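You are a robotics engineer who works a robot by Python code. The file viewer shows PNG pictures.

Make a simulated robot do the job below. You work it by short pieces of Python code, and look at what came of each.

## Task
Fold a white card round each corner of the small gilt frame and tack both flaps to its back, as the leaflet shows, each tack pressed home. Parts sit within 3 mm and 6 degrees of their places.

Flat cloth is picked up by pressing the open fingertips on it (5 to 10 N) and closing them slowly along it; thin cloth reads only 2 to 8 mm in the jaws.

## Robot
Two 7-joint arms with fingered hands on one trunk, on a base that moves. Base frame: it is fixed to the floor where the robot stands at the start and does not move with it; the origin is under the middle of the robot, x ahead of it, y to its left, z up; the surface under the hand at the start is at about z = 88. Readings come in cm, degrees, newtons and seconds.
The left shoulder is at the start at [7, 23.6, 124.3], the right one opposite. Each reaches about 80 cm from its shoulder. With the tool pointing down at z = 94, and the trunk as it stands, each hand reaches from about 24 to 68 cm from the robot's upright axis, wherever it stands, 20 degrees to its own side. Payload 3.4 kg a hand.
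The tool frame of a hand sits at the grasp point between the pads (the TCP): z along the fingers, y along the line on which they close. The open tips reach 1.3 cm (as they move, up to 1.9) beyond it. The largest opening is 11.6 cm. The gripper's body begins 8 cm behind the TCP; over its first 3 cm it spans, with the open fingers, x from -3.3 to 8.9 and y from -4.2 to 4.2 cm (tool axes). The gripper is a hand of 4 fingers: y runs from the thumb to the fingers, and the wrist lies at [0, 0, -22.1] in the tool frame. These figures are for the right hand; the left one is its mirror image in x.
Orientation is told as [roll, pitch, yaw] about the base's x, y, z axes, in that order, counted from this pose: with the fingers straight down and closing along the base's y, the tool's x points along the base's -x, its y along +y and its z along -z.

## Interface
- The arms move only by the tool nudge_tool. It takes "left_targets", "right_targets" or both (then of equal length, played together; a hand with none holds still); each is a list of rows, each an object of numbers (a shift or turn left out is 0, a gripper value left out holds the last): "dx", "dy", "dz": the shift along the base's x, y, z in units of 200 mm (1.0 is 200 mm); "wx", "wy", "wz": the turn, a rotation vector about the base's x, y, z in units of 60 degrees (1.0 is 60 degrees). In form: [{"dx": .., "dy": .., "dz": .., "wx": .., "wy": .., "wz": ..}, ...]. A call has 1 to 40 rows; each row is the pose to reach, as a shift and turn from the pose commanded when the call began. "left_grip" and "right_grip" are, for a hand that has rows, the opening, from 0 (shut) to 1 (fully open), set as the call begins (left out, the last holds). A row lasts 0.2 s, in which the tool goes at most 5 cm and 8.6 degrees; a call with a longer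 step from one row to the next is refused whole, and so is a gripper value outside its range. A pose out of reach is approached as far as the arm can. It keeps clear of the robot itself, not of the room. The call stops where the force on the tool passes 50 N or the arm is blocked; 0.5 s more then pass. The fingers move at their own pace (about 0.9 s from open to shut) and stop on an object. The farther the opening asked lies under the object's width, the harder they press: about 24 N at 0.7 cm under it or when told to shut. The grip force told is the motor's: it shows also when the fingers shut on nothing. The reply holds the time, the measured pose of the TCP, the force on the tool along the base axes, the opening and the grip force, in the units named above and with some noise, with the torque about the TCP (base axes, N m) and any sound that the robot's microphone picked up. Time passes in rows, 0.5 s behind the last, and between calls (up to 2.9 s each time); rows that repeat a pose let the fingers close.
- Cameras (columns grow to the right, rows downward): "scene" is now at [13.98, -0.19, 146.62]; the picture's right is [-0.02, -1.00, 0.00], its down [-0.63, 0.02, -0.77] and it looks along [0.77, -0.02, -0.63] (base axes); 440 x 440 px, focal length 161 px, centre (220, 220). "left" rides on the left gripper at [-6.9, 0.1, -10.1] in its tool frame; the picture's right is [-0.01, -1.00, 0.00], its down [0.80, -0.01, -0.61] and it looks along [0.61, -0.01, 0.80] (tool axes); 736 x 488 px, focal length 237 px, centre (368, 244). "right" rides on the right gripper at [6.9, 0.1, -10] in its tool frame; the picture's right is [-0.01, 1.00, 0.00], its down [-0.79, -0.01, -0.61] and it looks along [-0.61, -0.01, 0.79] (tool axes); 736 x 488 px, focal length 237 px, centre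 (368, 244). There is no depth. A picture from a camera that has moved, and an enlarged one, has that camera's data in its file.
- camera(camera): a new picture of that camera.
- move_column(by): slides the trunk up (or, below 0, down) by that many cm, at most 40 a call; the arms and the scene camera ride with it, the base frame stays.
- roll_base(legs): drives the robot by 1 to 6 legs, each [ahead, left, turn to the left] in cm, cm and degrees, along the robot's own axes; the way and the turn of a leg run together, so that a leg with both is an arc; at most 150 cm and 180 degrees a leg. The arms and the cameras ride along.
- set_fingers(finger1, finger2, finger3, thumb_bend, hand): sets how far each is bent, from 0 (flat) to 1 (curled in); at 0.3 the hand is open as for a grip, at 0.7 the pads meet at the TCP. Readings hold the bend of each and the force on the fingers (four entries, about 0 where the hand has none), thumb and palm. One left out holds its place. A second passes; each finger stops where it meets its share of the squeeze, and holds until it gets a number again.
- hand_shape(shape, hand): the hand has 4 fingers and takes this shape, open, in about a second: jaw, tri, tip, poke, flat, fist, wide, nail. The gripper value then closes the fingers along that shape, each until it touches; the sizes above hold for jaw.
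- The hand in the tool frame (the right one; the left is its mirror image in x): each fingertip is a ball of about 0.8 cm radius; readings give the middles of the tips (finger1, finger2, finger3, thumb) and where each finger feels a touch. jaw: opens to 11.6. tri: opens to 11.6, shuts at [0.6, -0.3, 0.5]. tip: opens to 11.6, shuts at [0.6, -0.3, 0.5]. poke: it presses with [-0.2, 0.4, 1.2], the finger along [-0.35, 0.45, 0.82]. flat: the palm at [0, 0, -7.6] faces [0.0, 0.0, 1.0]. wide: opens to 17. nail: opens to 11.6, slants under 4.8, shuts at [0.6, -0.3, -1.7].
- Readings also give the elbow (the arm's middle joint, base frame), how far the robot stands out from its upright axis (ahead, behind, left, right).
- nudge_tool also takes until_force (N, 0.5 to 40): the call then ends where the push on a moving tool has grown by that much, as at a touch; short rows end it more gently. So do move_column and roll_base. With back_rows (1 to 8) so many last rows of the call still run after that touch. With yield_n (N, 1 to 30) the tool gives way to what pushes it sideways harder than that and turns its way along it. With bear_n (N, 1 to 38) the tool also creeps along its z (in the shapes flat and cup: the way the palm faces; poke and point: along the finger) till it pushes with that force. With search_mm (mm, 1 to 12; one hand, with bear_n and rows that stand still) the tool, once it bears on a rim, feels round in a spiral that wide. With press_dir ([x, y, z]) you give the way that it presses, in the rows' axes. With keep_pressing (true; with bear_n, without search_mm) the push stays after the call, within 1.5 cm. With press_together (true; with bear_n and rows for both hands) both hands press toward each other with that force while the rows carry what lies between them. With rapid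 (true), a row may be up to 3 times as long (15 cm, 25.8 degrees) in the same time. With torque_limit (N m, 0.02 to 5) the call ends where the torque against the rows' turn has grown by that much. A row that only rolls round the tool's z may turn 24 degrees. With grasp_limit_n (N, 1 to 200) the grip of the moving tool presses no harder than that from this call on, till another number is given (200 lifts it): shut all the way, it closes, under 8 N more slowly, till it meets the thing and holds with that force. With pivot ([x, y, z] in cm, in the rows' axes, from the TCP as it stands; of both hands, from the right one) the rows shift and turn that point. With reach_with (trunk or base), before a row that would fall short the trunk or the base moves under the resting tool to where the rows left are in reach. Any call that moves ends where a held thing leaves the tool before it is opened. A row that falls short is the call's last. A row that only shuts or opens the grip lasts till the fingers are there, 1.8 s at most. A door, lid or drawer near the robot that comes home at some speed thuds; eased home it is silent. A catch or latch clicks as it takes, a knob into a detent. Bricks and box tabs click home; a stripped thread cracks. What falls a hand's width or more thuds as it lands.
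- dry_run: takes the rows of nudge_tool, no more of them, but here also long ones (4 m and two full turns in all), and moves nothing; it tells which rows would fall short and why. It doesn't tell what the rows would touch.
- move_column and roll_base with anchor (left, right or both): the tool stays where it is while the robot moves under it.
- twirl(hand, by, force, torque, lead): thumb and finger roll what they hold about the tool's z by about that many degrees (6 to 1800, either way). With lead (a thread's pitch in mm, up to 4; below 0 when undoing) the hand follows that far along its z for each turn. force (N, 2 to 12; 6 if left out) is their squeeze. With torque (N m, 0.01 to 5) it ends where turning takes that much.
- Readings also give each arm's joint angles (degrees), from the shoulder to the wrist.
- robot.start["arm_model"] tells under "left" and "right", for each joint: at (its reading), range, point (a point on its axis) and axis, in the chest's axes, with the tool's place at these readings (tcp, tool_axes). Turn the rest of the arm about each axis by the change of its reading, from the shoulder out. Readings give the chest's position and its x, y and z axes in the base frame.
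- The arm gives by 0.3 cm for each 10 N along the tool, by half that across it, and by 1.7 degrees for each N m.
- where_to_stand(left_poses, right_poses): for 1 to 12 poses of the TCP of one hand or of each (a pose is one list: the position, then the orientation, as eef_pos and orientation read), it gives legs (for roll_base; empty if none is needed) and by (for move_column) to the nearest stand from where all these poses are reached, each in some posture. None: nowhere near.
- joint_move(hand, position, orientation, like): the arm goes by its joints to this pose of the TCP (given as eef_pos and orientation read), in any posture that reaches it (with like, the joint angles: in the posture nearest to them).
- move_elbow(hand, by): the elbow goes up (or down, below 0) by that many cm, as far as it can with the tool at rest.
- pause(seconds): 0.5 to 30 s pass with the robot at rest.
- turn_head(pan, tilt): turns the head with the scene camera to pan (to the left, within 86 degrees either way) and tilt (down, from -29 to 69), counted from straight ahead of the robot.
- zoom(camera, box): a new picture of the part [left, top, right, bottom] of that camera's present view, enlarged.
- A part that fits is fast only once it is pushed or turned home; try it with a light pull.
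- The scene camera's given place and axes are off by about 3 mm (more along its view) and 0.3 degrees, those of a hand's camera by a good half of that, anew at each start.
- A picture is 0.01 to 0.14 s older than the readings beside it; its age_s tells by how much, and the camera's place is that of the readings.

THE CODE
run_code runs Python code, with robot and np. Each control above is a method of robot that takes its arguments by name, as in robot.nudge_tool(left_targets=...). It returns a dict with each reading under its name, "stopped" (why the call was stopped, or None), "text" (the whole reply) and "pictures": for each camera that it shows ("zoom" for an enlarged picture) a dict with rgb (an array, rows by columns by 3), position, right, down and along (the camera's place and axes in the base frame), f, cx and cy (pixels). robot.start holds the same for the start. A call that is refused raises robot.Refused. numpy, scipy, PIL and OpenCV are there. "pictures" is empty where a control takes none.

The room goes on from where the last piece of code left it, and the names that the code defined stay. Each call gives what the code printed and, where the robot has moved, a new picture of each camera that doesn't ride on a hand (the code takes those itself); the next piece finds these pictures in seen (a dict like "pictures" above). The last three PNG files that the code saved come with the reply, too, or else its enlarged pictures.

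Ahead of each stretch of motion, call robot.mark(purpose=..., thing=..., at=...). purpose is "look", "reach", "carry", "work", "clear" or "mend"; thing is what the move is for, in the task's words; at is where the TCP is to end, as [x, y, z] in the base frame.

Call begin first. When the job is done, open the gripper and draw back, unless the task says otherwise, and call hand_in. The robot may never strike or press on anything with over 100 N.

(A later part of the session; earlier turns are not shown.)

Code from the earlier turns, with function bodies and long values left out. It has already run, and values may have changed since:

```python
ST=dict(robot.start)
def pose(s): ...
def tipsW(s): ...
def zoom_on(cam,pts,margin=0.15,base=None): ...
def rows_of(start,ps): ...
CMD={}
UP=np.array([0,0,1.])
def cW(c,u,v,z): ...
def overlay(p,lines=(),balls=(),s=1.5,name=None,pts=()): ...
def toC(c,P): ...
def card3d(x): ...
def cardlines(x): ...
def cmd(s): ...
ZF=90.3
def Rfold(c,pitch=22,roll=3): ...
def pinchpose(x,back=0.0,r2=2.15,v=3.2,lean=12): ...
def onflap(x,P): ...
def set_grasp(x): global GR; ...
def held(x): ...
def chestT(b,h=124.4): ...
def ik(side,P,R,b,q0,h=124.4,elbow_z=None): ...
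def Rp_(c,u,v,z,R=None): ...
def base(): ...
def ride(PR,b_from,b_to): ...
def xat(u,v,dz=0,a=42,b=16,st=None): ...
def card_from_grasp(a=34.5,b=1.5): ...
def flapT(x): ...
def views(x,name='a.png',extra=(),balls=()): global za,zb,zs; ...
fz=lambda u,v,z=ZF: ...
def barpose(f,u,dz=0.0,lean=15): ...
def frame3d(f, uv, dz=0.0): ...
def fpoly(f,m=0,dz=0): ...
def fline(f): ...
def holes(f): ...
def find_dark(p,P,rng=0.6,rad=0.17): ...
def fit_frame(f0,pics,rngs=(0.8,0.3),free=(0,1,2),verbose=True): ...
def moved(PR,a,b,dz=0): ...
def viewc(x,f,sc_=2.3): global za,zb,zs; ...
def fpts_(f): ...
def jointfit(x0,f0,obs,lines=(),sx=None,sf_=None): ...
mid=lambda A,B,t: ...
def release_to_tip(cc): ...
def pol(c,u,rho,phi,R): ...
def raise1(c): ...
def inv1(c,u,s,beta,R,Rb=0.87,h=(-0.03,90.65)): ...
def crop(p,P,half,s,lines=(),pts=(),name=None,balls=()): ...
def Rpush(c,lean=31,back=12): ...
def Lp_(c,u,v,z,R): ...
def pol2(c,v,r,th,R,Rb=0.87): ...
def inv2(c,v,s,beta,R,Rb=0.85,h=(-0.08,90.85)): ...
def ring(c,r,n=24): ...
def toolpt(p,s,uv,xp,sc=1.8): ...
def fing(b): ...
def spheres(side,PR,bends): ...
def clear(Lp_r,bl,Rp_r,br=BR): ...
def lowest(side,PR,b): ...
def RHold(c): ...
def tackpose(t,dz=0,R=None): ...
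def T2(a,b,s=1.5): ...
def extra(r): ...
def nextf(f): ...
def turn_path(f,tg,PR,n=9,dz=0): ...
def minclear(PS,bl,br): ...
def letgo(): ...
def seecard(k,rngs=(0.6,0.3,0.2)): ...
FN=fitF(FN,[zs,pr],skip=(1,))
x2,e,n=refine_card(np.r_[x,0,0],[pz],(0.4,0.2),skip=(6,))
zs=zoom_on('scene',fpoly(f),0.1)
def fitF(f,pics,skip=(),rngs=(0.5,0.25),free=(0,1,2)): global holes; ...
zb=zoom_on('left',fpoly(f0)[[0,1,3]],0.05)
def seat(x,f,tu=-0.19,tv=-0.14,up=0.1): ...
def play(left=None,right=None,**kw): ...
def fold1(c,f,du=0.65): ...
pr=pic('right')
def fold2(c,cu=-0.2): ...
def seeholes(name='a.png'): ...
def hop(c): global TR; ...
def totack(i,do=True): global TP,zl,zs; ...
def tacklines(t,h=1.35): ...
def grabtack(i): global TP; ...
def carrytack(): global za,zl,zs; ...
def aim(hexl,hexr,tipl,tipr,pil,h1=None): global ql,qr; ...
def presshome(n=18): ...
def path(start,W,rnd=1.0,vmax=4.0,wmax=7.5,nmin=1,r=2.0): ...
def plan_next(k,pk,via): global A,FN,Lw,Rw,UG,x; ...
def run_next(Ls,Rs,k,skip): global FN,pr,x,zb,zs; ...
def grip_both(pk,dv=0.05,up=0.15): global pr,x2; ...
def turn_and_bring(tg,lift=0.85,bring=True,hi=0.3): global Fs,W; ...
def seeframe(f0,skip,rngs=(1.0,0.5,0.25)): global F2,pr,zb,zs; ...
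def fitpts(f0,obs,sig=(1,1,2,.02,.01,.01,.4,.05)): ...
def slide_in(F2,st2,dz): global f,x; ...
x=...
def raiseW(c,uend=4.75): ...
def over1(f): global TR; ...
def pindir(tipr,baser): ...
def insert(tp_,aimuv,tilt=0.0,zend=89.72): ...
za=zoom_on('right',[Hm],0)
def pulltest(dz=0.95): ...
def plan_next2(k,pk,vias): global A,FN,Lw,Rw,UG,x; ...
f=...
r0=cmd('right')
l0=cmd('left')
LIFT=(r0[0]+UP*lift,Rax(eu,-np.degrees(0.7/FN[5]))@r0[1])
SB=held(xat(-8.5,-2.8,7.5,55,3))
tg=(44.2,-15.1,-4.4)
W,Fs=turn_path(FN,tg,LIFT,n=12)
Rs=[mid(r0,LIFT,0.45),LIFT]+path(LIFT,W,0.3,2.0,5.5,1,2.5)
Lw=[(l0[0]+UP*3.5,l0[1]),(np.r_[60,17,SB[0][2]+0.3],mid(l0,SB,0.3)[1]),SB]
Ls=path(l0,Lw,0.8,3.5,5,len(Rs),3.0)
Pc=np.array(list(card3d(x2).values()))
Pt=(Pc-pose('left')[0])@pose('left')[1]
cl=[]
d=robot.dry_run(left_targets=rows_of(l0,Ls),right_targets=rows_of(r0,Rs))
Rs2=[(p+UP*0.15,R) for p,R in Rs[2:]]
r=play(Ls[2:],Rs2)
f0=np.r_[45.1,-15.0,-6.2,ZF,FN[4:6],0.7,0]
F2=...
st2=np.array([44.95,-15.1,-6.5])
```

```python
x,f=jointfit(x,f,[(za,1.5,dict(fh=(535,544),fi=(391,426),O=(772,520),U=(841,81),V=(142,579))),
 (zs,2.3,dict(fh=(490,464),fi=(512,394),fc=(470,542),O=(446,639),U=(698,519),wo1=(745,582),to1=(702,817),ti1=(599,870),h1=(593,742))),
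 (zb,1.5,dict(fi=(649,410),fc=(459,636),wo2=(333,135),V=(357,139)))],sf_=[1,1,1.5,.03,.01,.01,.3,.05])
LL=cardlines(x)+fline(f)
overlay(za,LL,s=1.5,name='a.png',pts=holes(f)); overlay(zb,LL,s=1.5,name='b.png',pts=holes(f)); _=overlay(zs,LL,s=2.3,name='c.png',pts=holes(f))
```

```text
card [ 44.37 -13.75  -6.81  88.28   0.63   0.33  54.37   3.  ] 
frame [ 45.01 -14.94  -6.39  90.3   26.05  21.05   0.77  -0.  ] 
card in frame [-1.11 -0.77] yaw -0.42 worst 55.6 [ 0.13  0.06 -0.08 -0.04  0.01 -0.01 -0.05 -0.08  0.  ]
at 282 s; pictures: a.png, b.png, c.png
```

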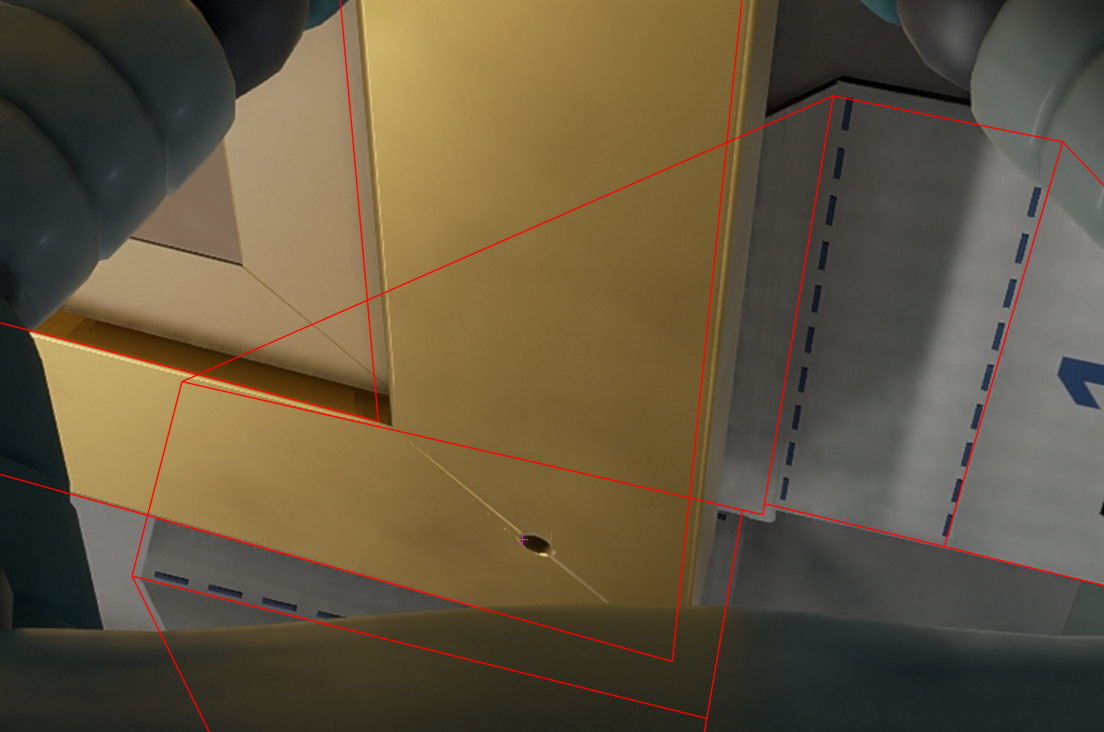

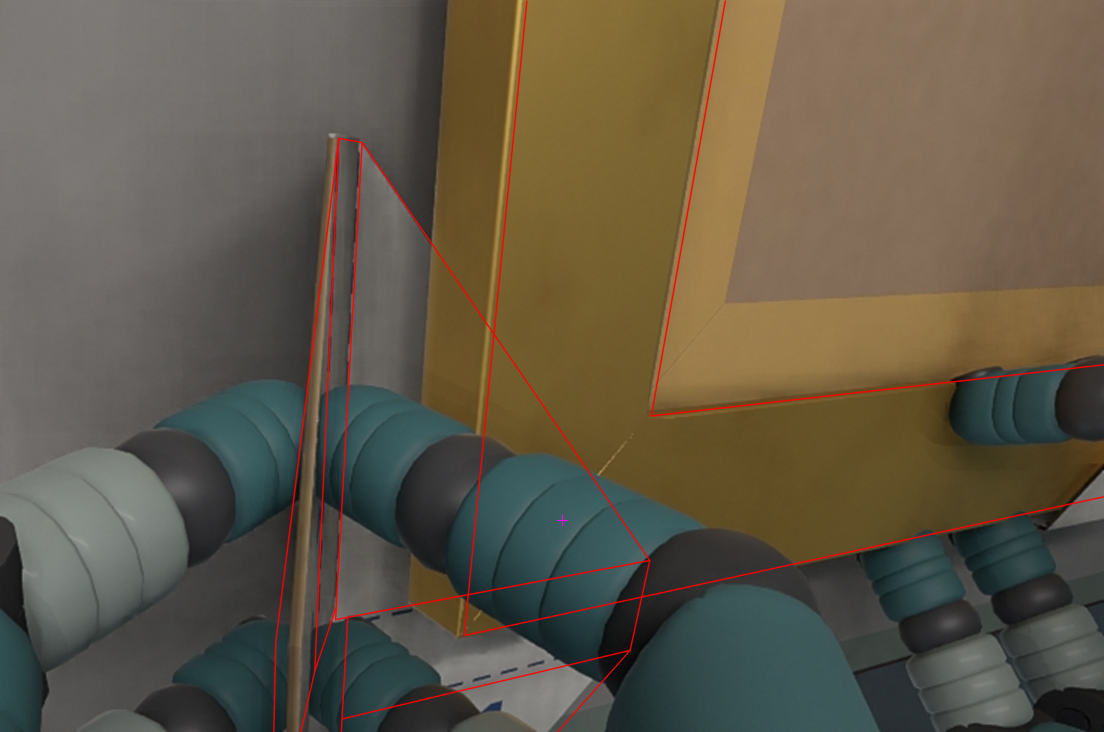

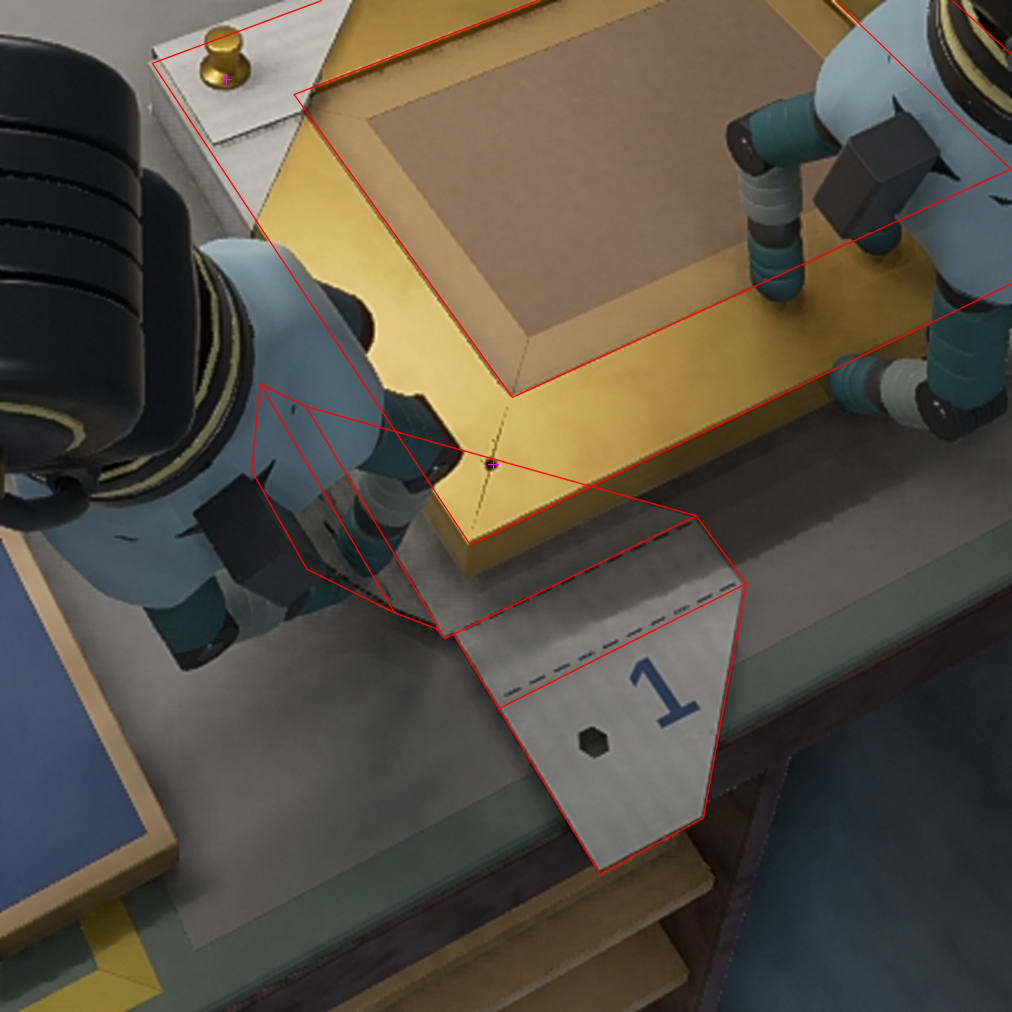

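```python
x,f=jointfit(x,f,[(za,1.5,dict(fh=(535,544),fi=(391,426),O=(772,520),U=(841,81),wo2=(142,579))),
 (zs,2.3,dict(fh=(490,464),fi=(512,394),fc=(470,542),O=(446,639),U=(698,519),wo1=(745,582),to1=(702,817),ti1=(599,870),h1=(593,742))),
 (zb,1.5,dict(fi=(649,410),fc=(459,636),wo2=(333,135),V=(357,139)))],sf_=[1,1,1.5,.03,.01,.01,.3,.05])
cu=toC(f,[x[0],x[1],0])[:2]
if abs(cu[0]+1.12)<0.12 and abs(cu[1]+0.77)<0.12:
    xc,fc=seat(x,f,-0.1,-0.06,0.0); viewc(xc,fc)
```

```text
card [ 44.36 -13.7   -6.86  88.27   1.09   0.49  54.57   3.  ] 
frame [ 45.02 -14.89  -6.31  90.3   26.05  21.05   0.8   -0.  ] 
card in frame [-1.11 -0.78] yaw -0.55 worst 3.8 [ 0.12  0.    0.02 -0.03  0.04 -0.01 -0.06 -0.05  0.01]
t 283.5 stopped None
  left [48.36, -12.6, 92.71] [-25.5, -7.8, -1.0] F [-0.8, 0.6, -0.9] w 0.0 gf 22.4 ff [19.4, 21.4, 21.4, 0.1, 19.2, 0.1] elbow [52.34, 24.31, 124.76] q [93.2, 21.3, -114.1, 99.5, -111.8, 46.5, 29.2]
  right [44.66, -29.74, 91.03] [-14.4, -0.2, 86.2] F [-0.1, -0.7, -1.3] w 2.74 gf 22.6 ff [17.7, 16.8, 22.7, 0.1, 20.1, 0.0] elbow [9.37, -33.16, 119.12] q [75.9, 44.2, -91.1, 88.6, -104.4, 65.0, 18.2]
[]
at 284 s; pictures: scene, a.png, b.png, c.png
```

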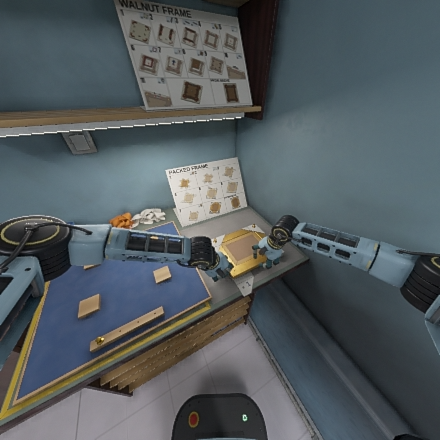

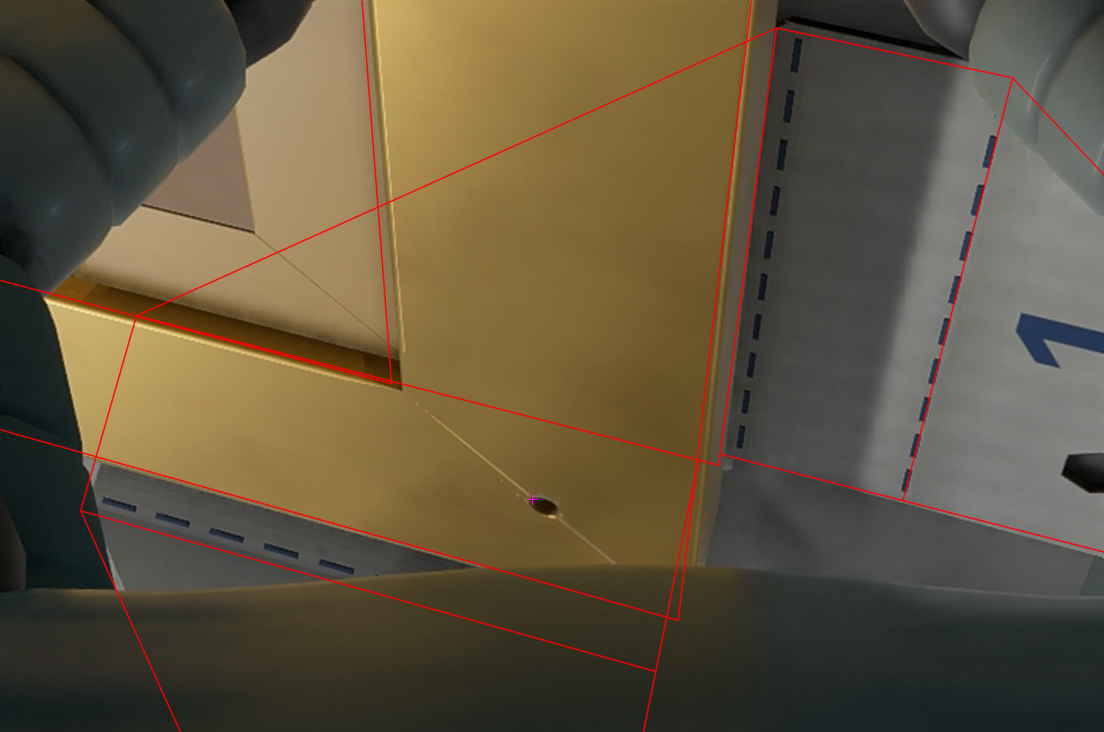

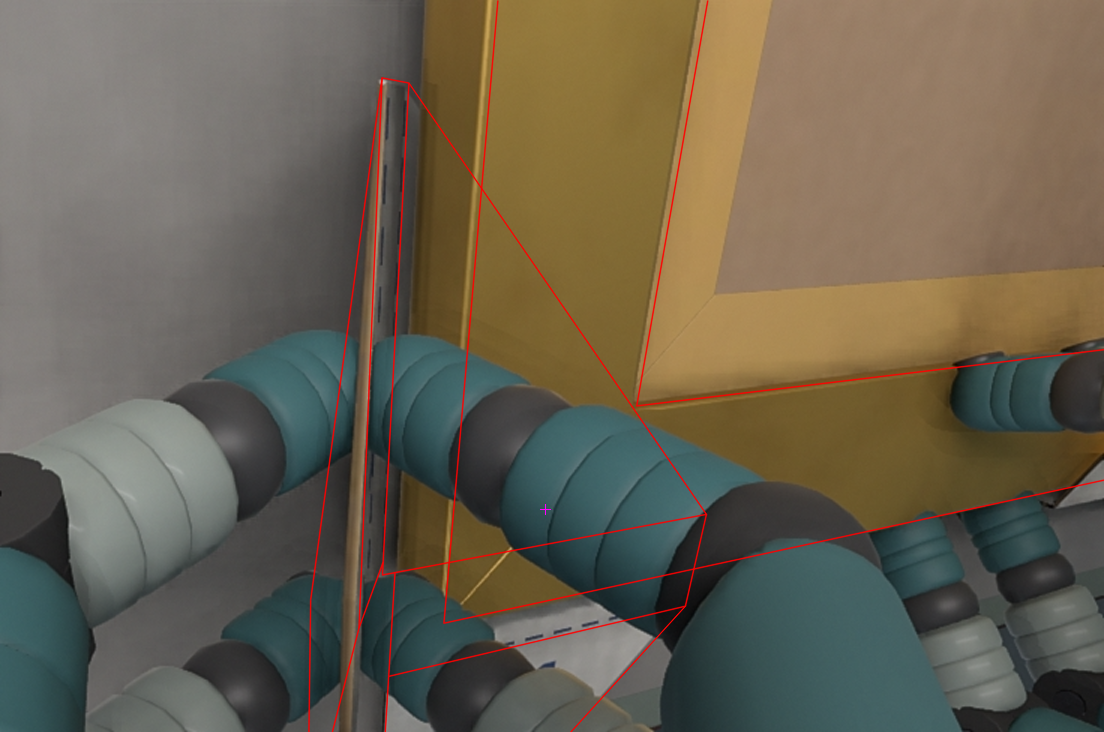

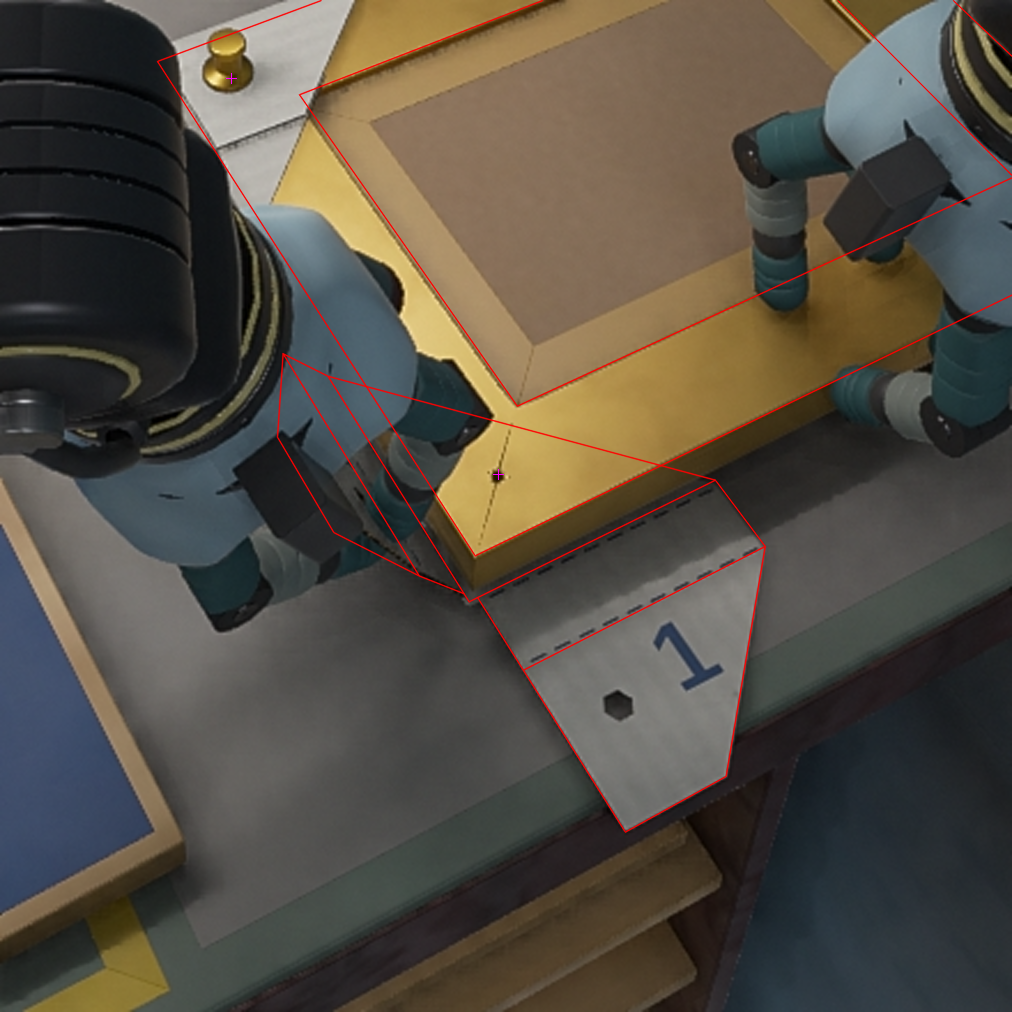

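```python
x3,f3=jointfit(xc,fc,[(za,1.5,dict(fh=(544,506),fi=(402,389),O=(731,467),U=(790,21))),
 (zs,2.3,dict(fh=(497,476),fi=(517,407),fc=(476,556),O=(468,604),U=(718,483),wo1=(765,547),to1=(726,777),ti1=(626,830),h1=(618,705))),
 (zb,1.5,dict(fi=(637,405),wo2=(382,79),V=(407,83)))],sf_=[1,1,1.5,.03,.01,.01,.3,.05])
print(ST['right_wrist_force'],ST['left_wrist_force'],ST['left_torque'])
```

```text
card [ 44.91 -14.79  -6.29  88.22   0.69   0.29  54.42   3.  ] 
frame [ 44.95 -14.9   -6.02  90.3   26.05  21.05   0.2    0.  ] 
card in frame [-0.1  -0.05] yaw -0.27 worst 1.6 [ 0.1   0.03 -0.01 -0.03 -0.03  0.02 -0.05 -0.    0.03]
[-0.1, -0.7, -1.3] [-0.8, 0.6, -0.9] [0.02, 0.07, -0.05]
at 284 s; pictures: none, as the robot has not moved
```

```python
XC=x3;FC=np.r_[f3[:6],0.15,0];cc=XC[:3];RF0=Rfold(cc,24,-5);TR=np.array([1.9,6.7,.44])
release_to_tip(cc)
print(toC(cc,tipsW('right')))
d=robot.dry_run(right_targets=rows_of(cmd('right'),raiseW(cc))); print(d['text'].split('\n')[0])
zs=zoom_on('scene',[cW(cc,-3,-11,88),cW(cc,9,4,91)],0.1); overlay(zs,cardlines(XC)+fline(FC),[(b,0.8) for b in tipsW('right')],s=2.2,name='a.png')
```

```text
t 288.4 stopped None
  right [35.47, -22.9, 90.49] [-5.0, -24.3, -6.4] F [0.0, 0.1, 0.1] w 4.92 gf 0.0 ff [0.0, 0.0, 0.0, 0.1, 0.1, 0.0] elbow [0.34, -34.15, 117.21] q [64.3, 61.6, -89.3, 126.3, -134.6, 65.8, 138.1]
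   miss right [ 0.18 -0.08 -0.22] 0.32
    ["right joints allow a turn about the tool's z of: [40.0, -330.0]"]
[[1.85, 5.67, 0.59], [-1.9, 1.0, 0.49], [-1.87, -1.01, 0.49], [1.85, 2.41, -2.2]] [0.1, 0.1, 0.0, 0.0, 0.1, 0.0]
[[  3.49  -9.71  88.76]
 [  8.14  -6.51  90.76]
 [ 10.14  -6.61  90.9 ]
 [  6.5  -10.97  91.55]]
every row is in reach
at 290 s; pictures: scene, a.png
```

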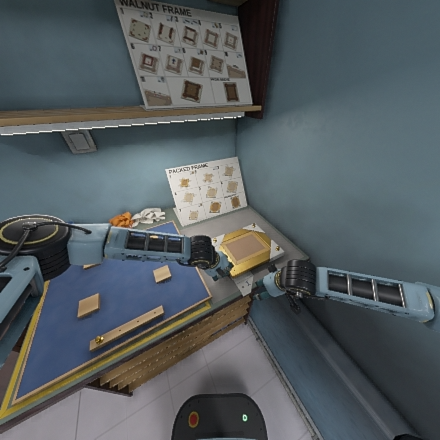

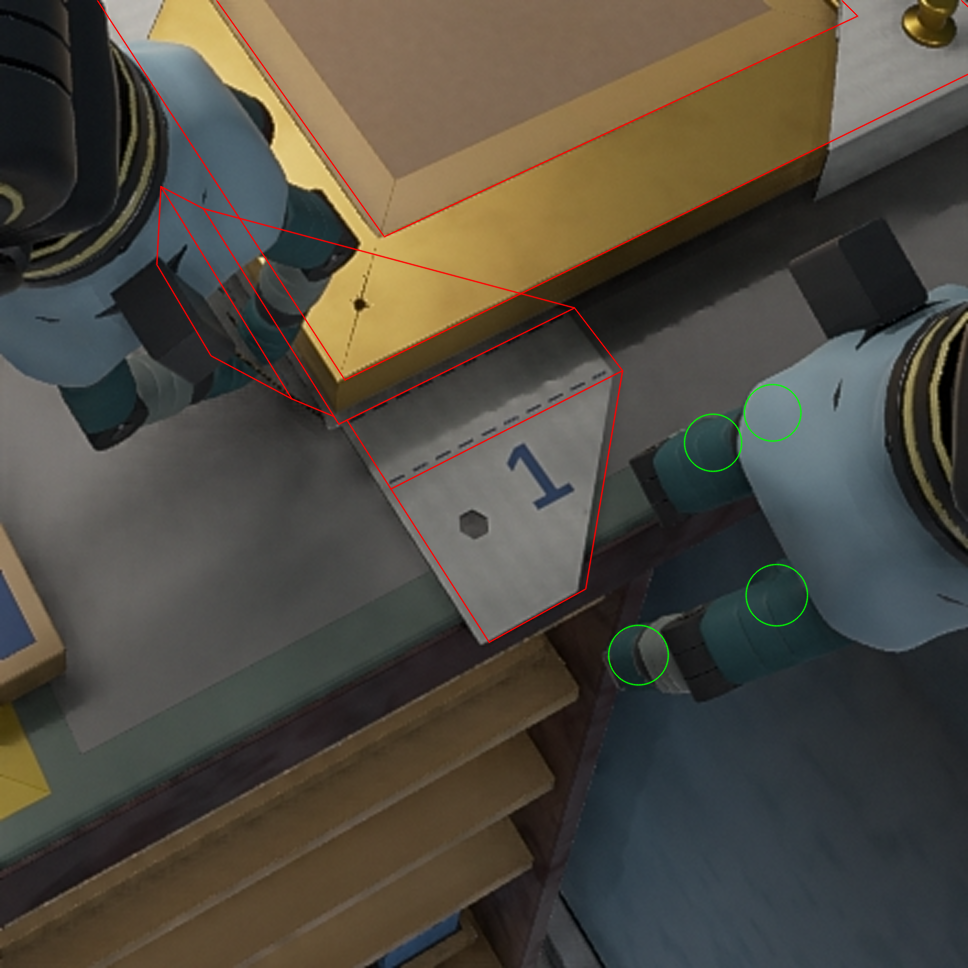

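```python
viewc(XC,FC)
print(pose('left')[0],ST['left_wrist_force'],ST['left_torque'])
```

```text
[ 48.39 -12.56  92.71] [-0.4, 0.3, -2.5] [0.01, -0.03, -0.01]
at 290 s; pictures: a.png, b.png, c.png
```

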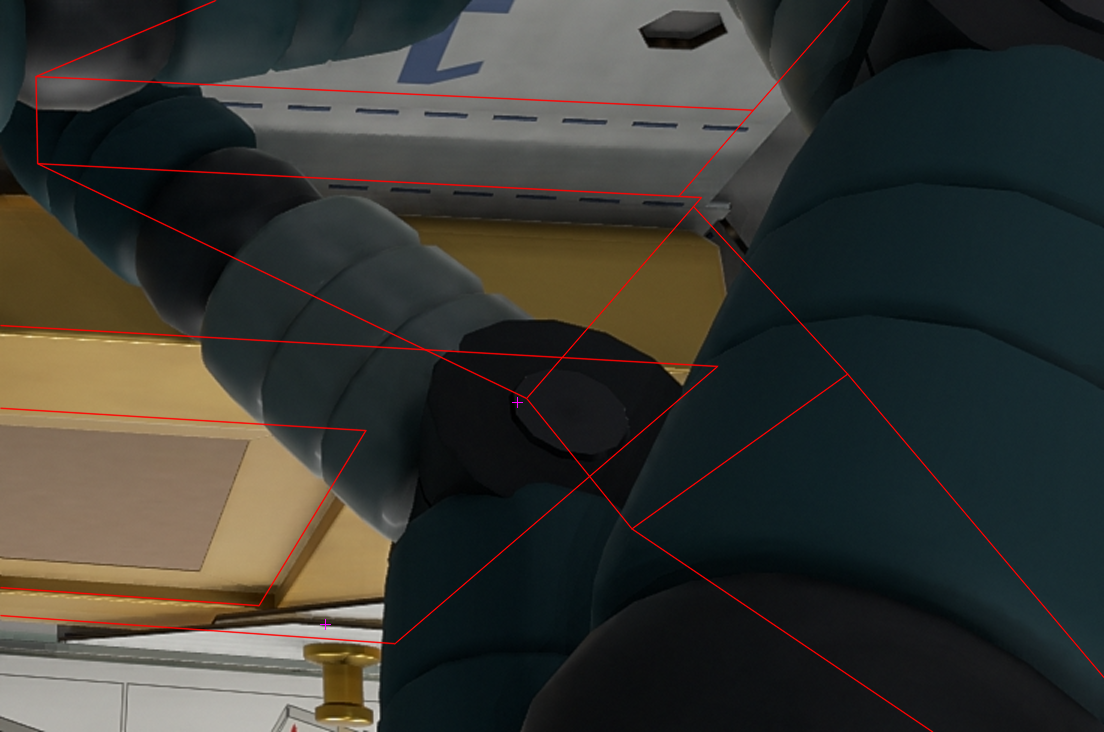

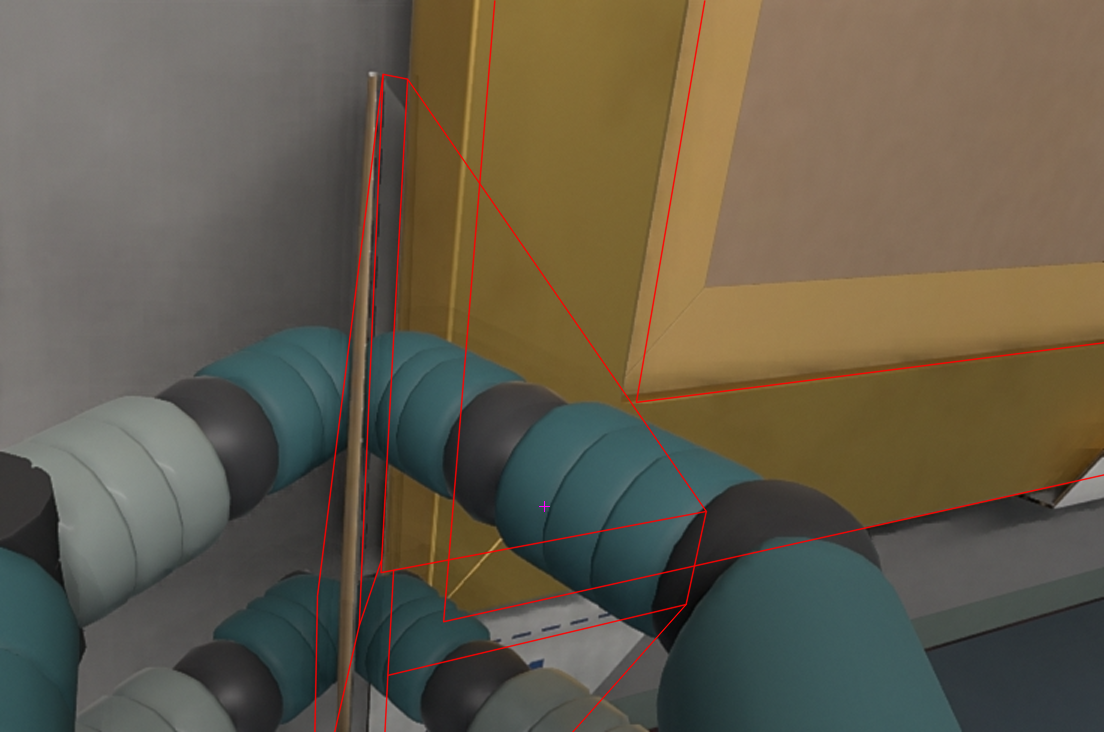

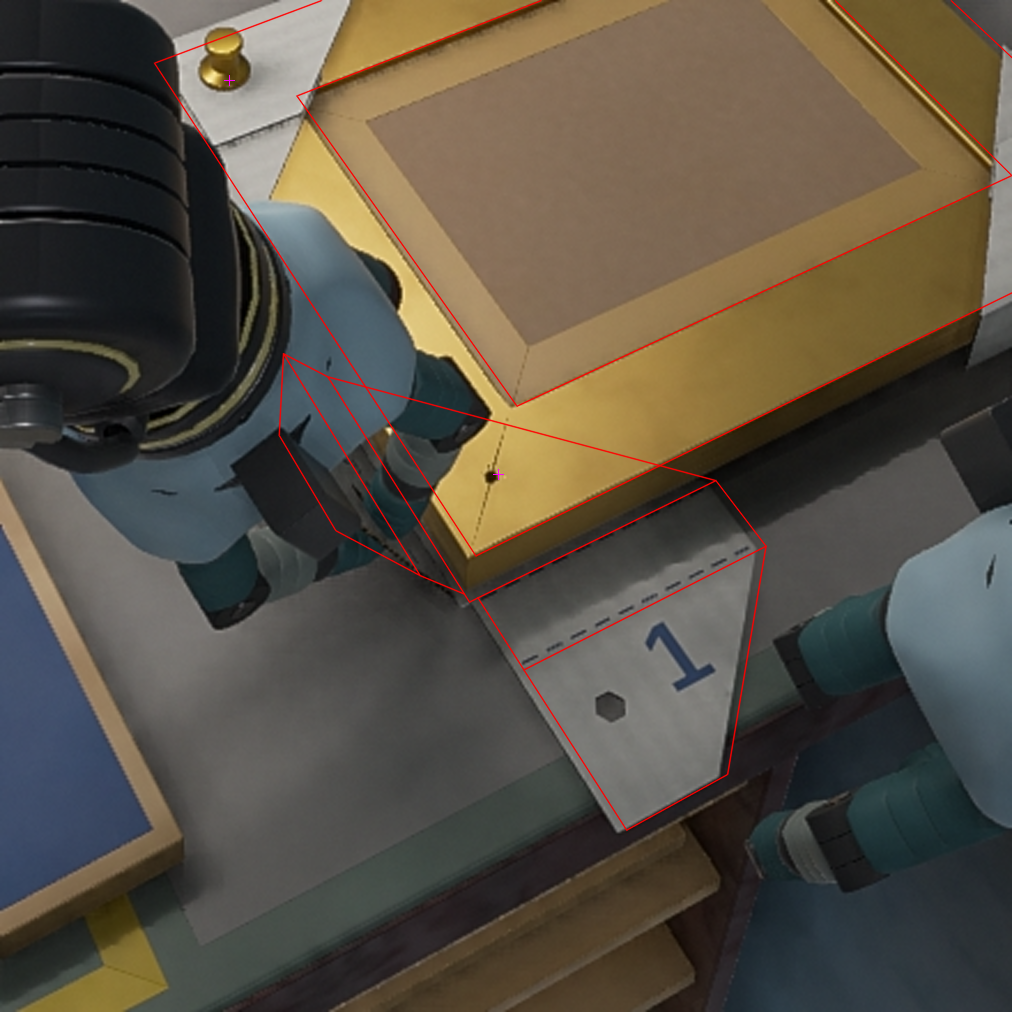

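```python
x3,f3=jointfit(XC,FC,[(za,1.5,dict(h1=(683,27),O=(730,207))),
 (zs,2.3,dict(fh=(491,477),fi=(511,407),fc=(470,557),O=(460,605),U=(710,484),wo1=(757,548),to1=(719,778),ti1=(617,832),h1=(610,706))),
 (zb,1.5,dict(fi=(624,401),wo2=(374,74),V=(385,79)))],sf_=[1,1,.5,.03,.01,.01,.1,.05])
cu=toC(f3,[x3[0],x3[1],0])[:2]
if -0.25<cu[0]<0 and -0.2<cu[1]<0.05:
    XC=x3;FC=np.r_[f3[:6],0.15,0];cc=XC[:3]
    Wr=raiseW(cc); robot.mark(purpose='work',thing='flap 1 of the white card',at=list(map(float,Wr[-1][0])))
    r=play(right=Wr); print(r['right_fingertips'][0],toC(cc,tipsW('right')),r['left_wrist_force'])
    zs=zoom_on('scene',[cW(cc,-3,-6,88),cW(cc,9,4,95)],0.1); overlay(zs,fline(FC),[(b,0.8) for b in tipsW('right')[:1]],s=2.2,name='a.png')
    zb=zoom_on('left',[cW(cc,-3,-6,88),cW(cc,9,4,95)],0.1); overlay(zb,fline(FC),s=1.5,name='b.png')
```

```text
card [ 44.96 -14.47  -6.23  88.25   0.93   0.36  59.04   3.  ] 
frame [ 45.02 -14.69  -5.97  90.3   26.05  21.05   0.14  -0.  ] 
card in frame [-0.21 -0.08] yaw -0.26 worst 1.5 [-0.02 -0.   -0.06  0.    0.04 -0.01  0.02 -0.04  0.02]
t 293.1 stopped None
  right [43.74, -25.72, 95.1] [-4.9, -24.2, -6.2] F [-0.5, -0.1, -0.4] w 3.35 gf 0.2 ff [0.5, 0.0, 0.0, 0.0, 0.0, 0.1] elbow [6.26, -33.89, 117.81] q [71.1, 49.8, -83.5, 109.4, -122.7, 69.4, 128.1]
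[]
[1.89, 6.47, 0.49] [[ 4.91 -1.3  93.38]
 [10.36  1.97 95.36]
 [12.36  1.88 95.5 ]
 [ 8.73 -2.5  96.15]] [0.8, -0.6, -1.2]
at 293 s; pictures: scene, a.png, b.png
```

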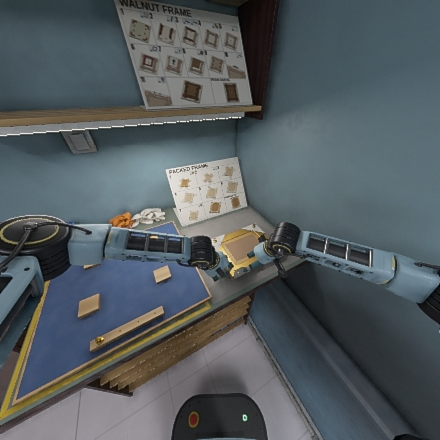

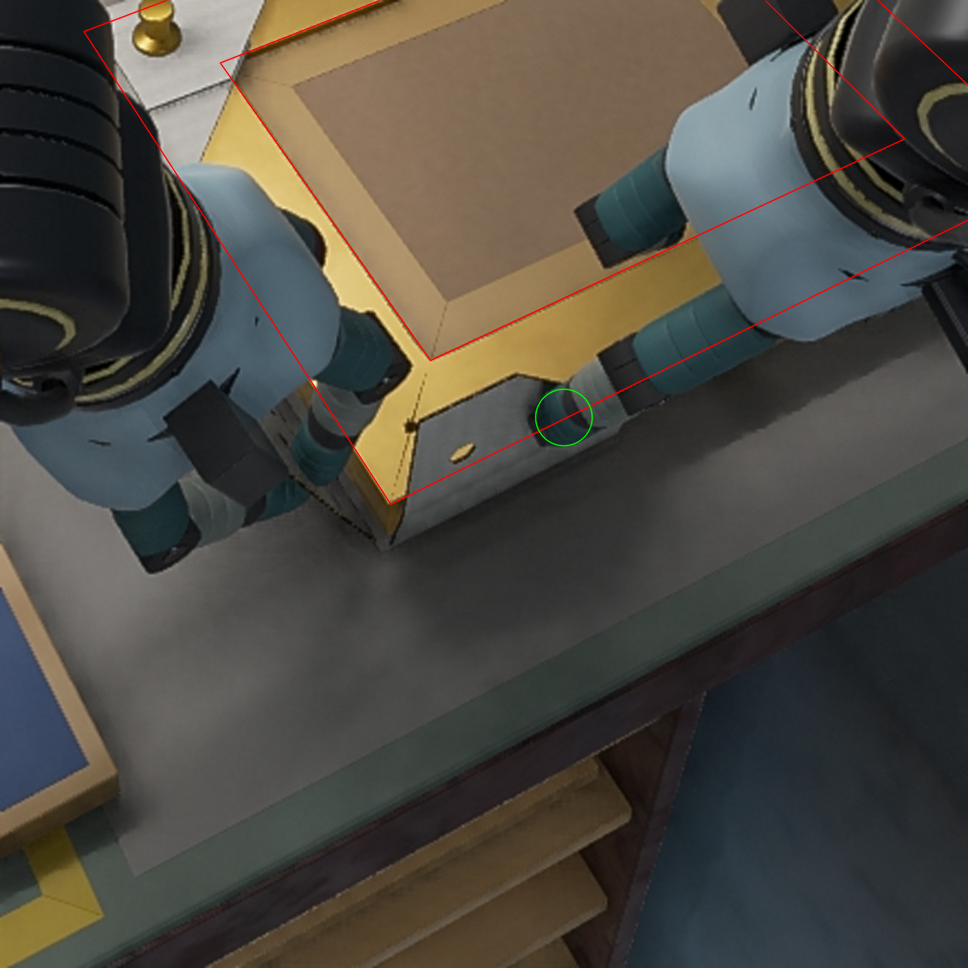

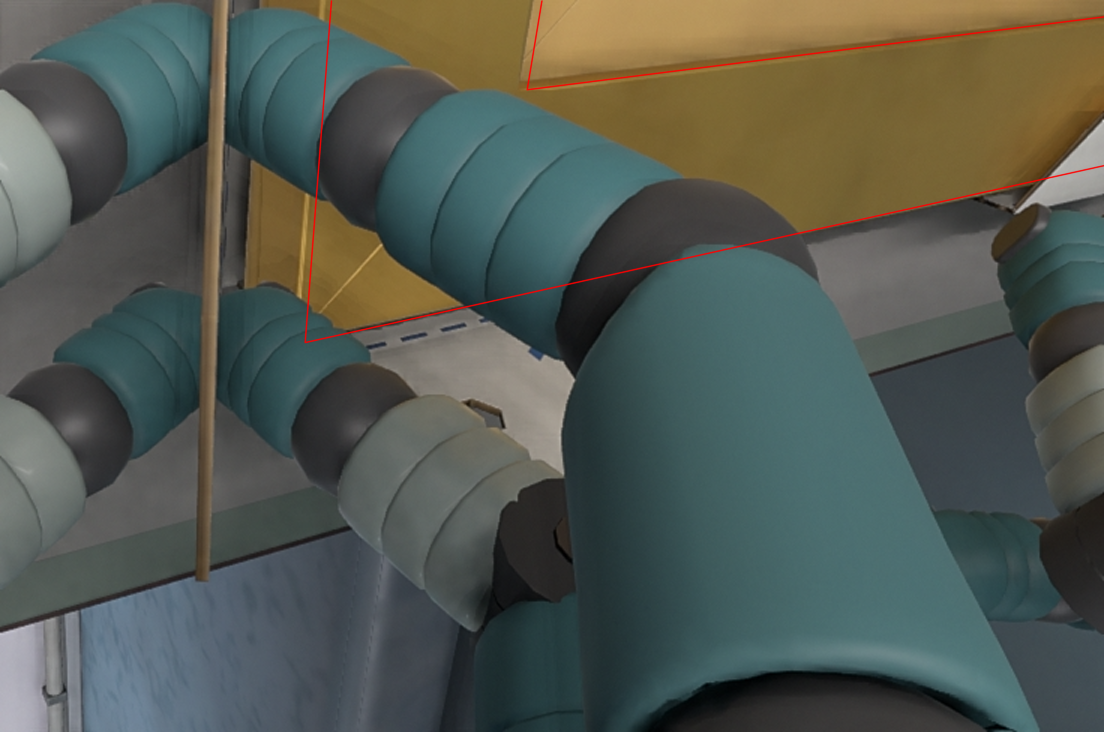

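```python
print(cmd('right')[0]-pose('right')[0]); CMD.pop('right',None)
over1(FC)
zs=zoom_on('scene',[cW(cc,-3,-3,88),cW(cc,9,6,93)],0.1); overlay(zs,s=2.2,name='a.png')
zb=zoom_on('left',[cW(cc,-2,-1,88),cW(cc,9,6,91)],0.0); _=overlay(zb,s=1.5,name='b.png')
za=zoom_on('right',[cW(cc,-1,-1,88),cW(cc,9,6,91)],0.0); _=overlay(za,s=1.5,name='c.png')
```

```text
[-0.11  0.09  0.17]
t 295.8 stopped None
  right [47.13, -27.49, 91.48] [8.0, -26.0, -6.0] F [0.0, 1.7, 3.1] w 3.42 gf 1.9 ff [3.1, 0.0, 0.0, 0.0, 0.1, 0.0] elbow [7.29, -33.21, 116.09] q [65.7, 47.1, -79.9, 92.1, -106.9, 55.4, 106.4]
[]
[1.89, 6.47, 0.49] [[ 6.03  1.55 91.02]
 [11.45  5.29 92.  ]
 [13.44  5.39 91.74]
 [10.43  0.67 92.93]] [0.2, -0.2, -1.3]
at 296 s; pictures: scene, a.png, b.png, c.png
```

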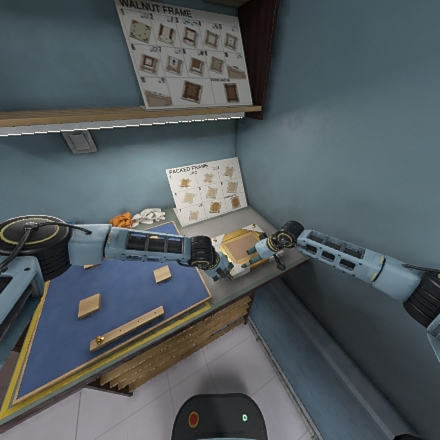

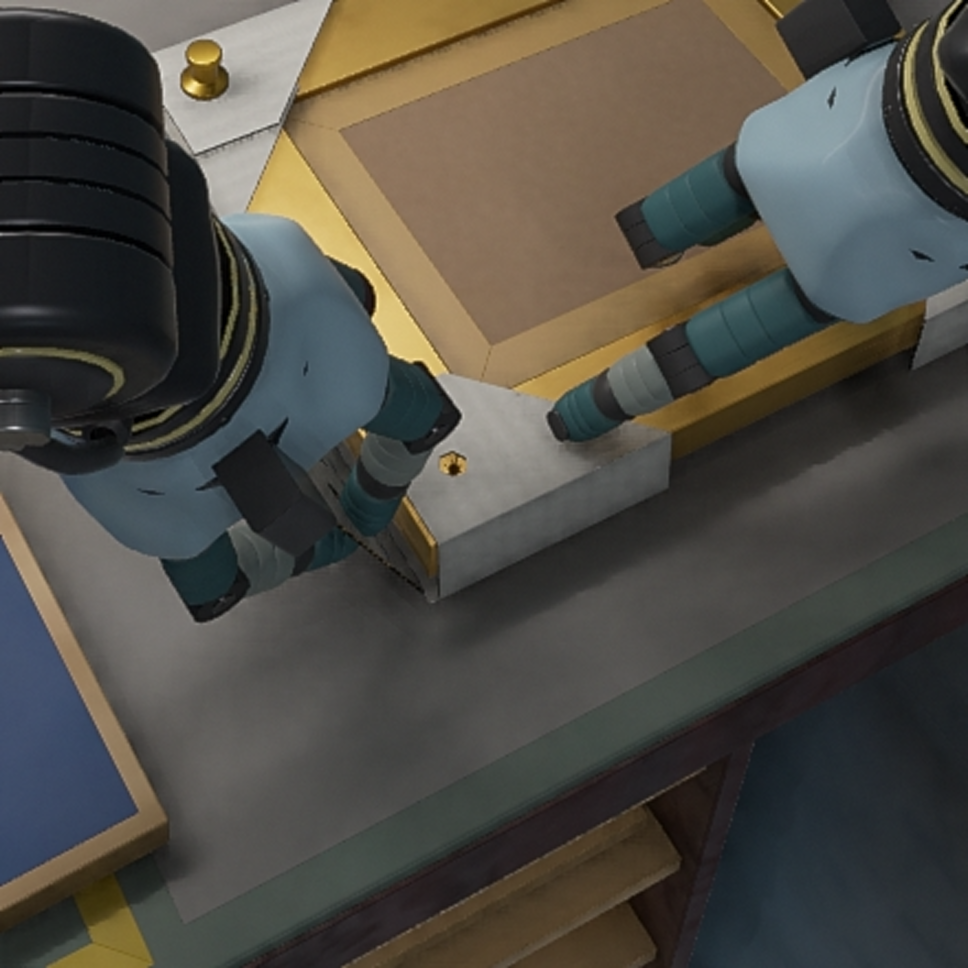

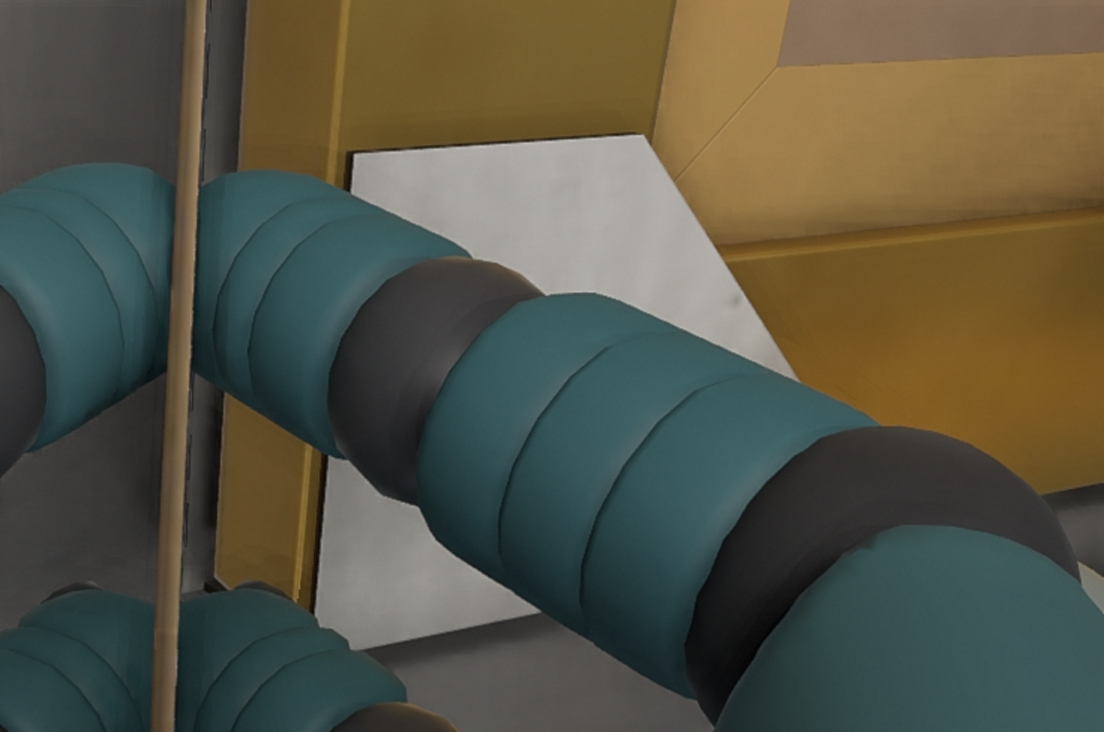

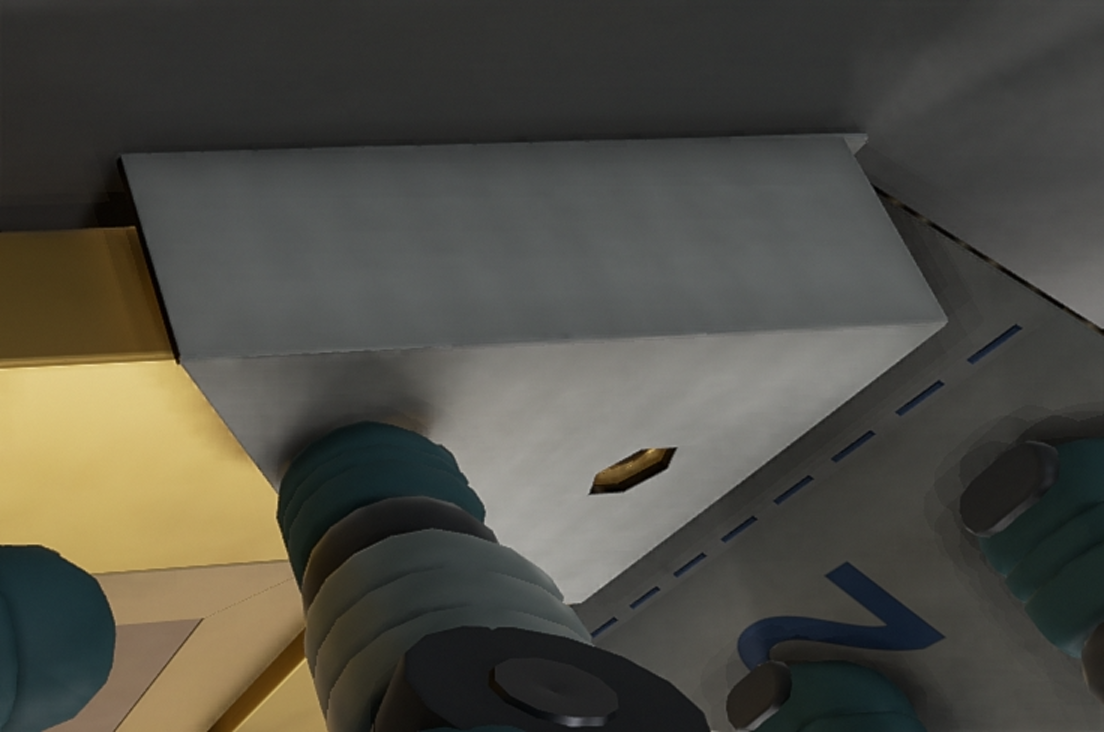

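```python
cc=FC[:3]; TL=np.array([1.9,2.1,.45]); print(cmd('left')[0]-pose('left')[0])
fold2(cc,-0.14)
seeholes('a.png')
zs=zoom_on('scene',[cW(cc,-3,-3,88),cW(cc,9,6,93)],0.1); _=overlay(zs,s=2.2,name='b.png')
za=zoom_on('right',[cW(cc,-1,-1,88),cW(cc,9,6,91)],0.0); _=overlay(za,s=1.5,name='c.png')
```

```text
[-0.1   0.09 -0.07]
t 299.5 stopped None
  left [51.18, -18.5, 93.33] [-31.4, -10.3, 0.4] F [1.3, 0.6, 3.7] w 2.67 gf 0.0 ff [0.0, 4.3, 0.0, 0.0, 0.0, 0.0] elbow [51.26, 21.2, 123.53] q [91.4, 14.4, -113.0, 86.4, -112.0, 40.9, 26.2]
[]
[[-2.03, 1.97, 0.5], [1.94, 2.05, 0.32], [1.92, -2.15, 0.42], [-1.75, -2.02, 0.54]] [[ 1.48  8.61 92.26]
 [ 1.76  4.69 91.66]
 [ 5.41  4.74 93.74]
 [ 4.96  8.35 94.22]] [ 5.93  1.4  91.24] [1.1, -0.1, -0.4]
at 299 s; pictures: scene, a.png, b.png, c.png
```

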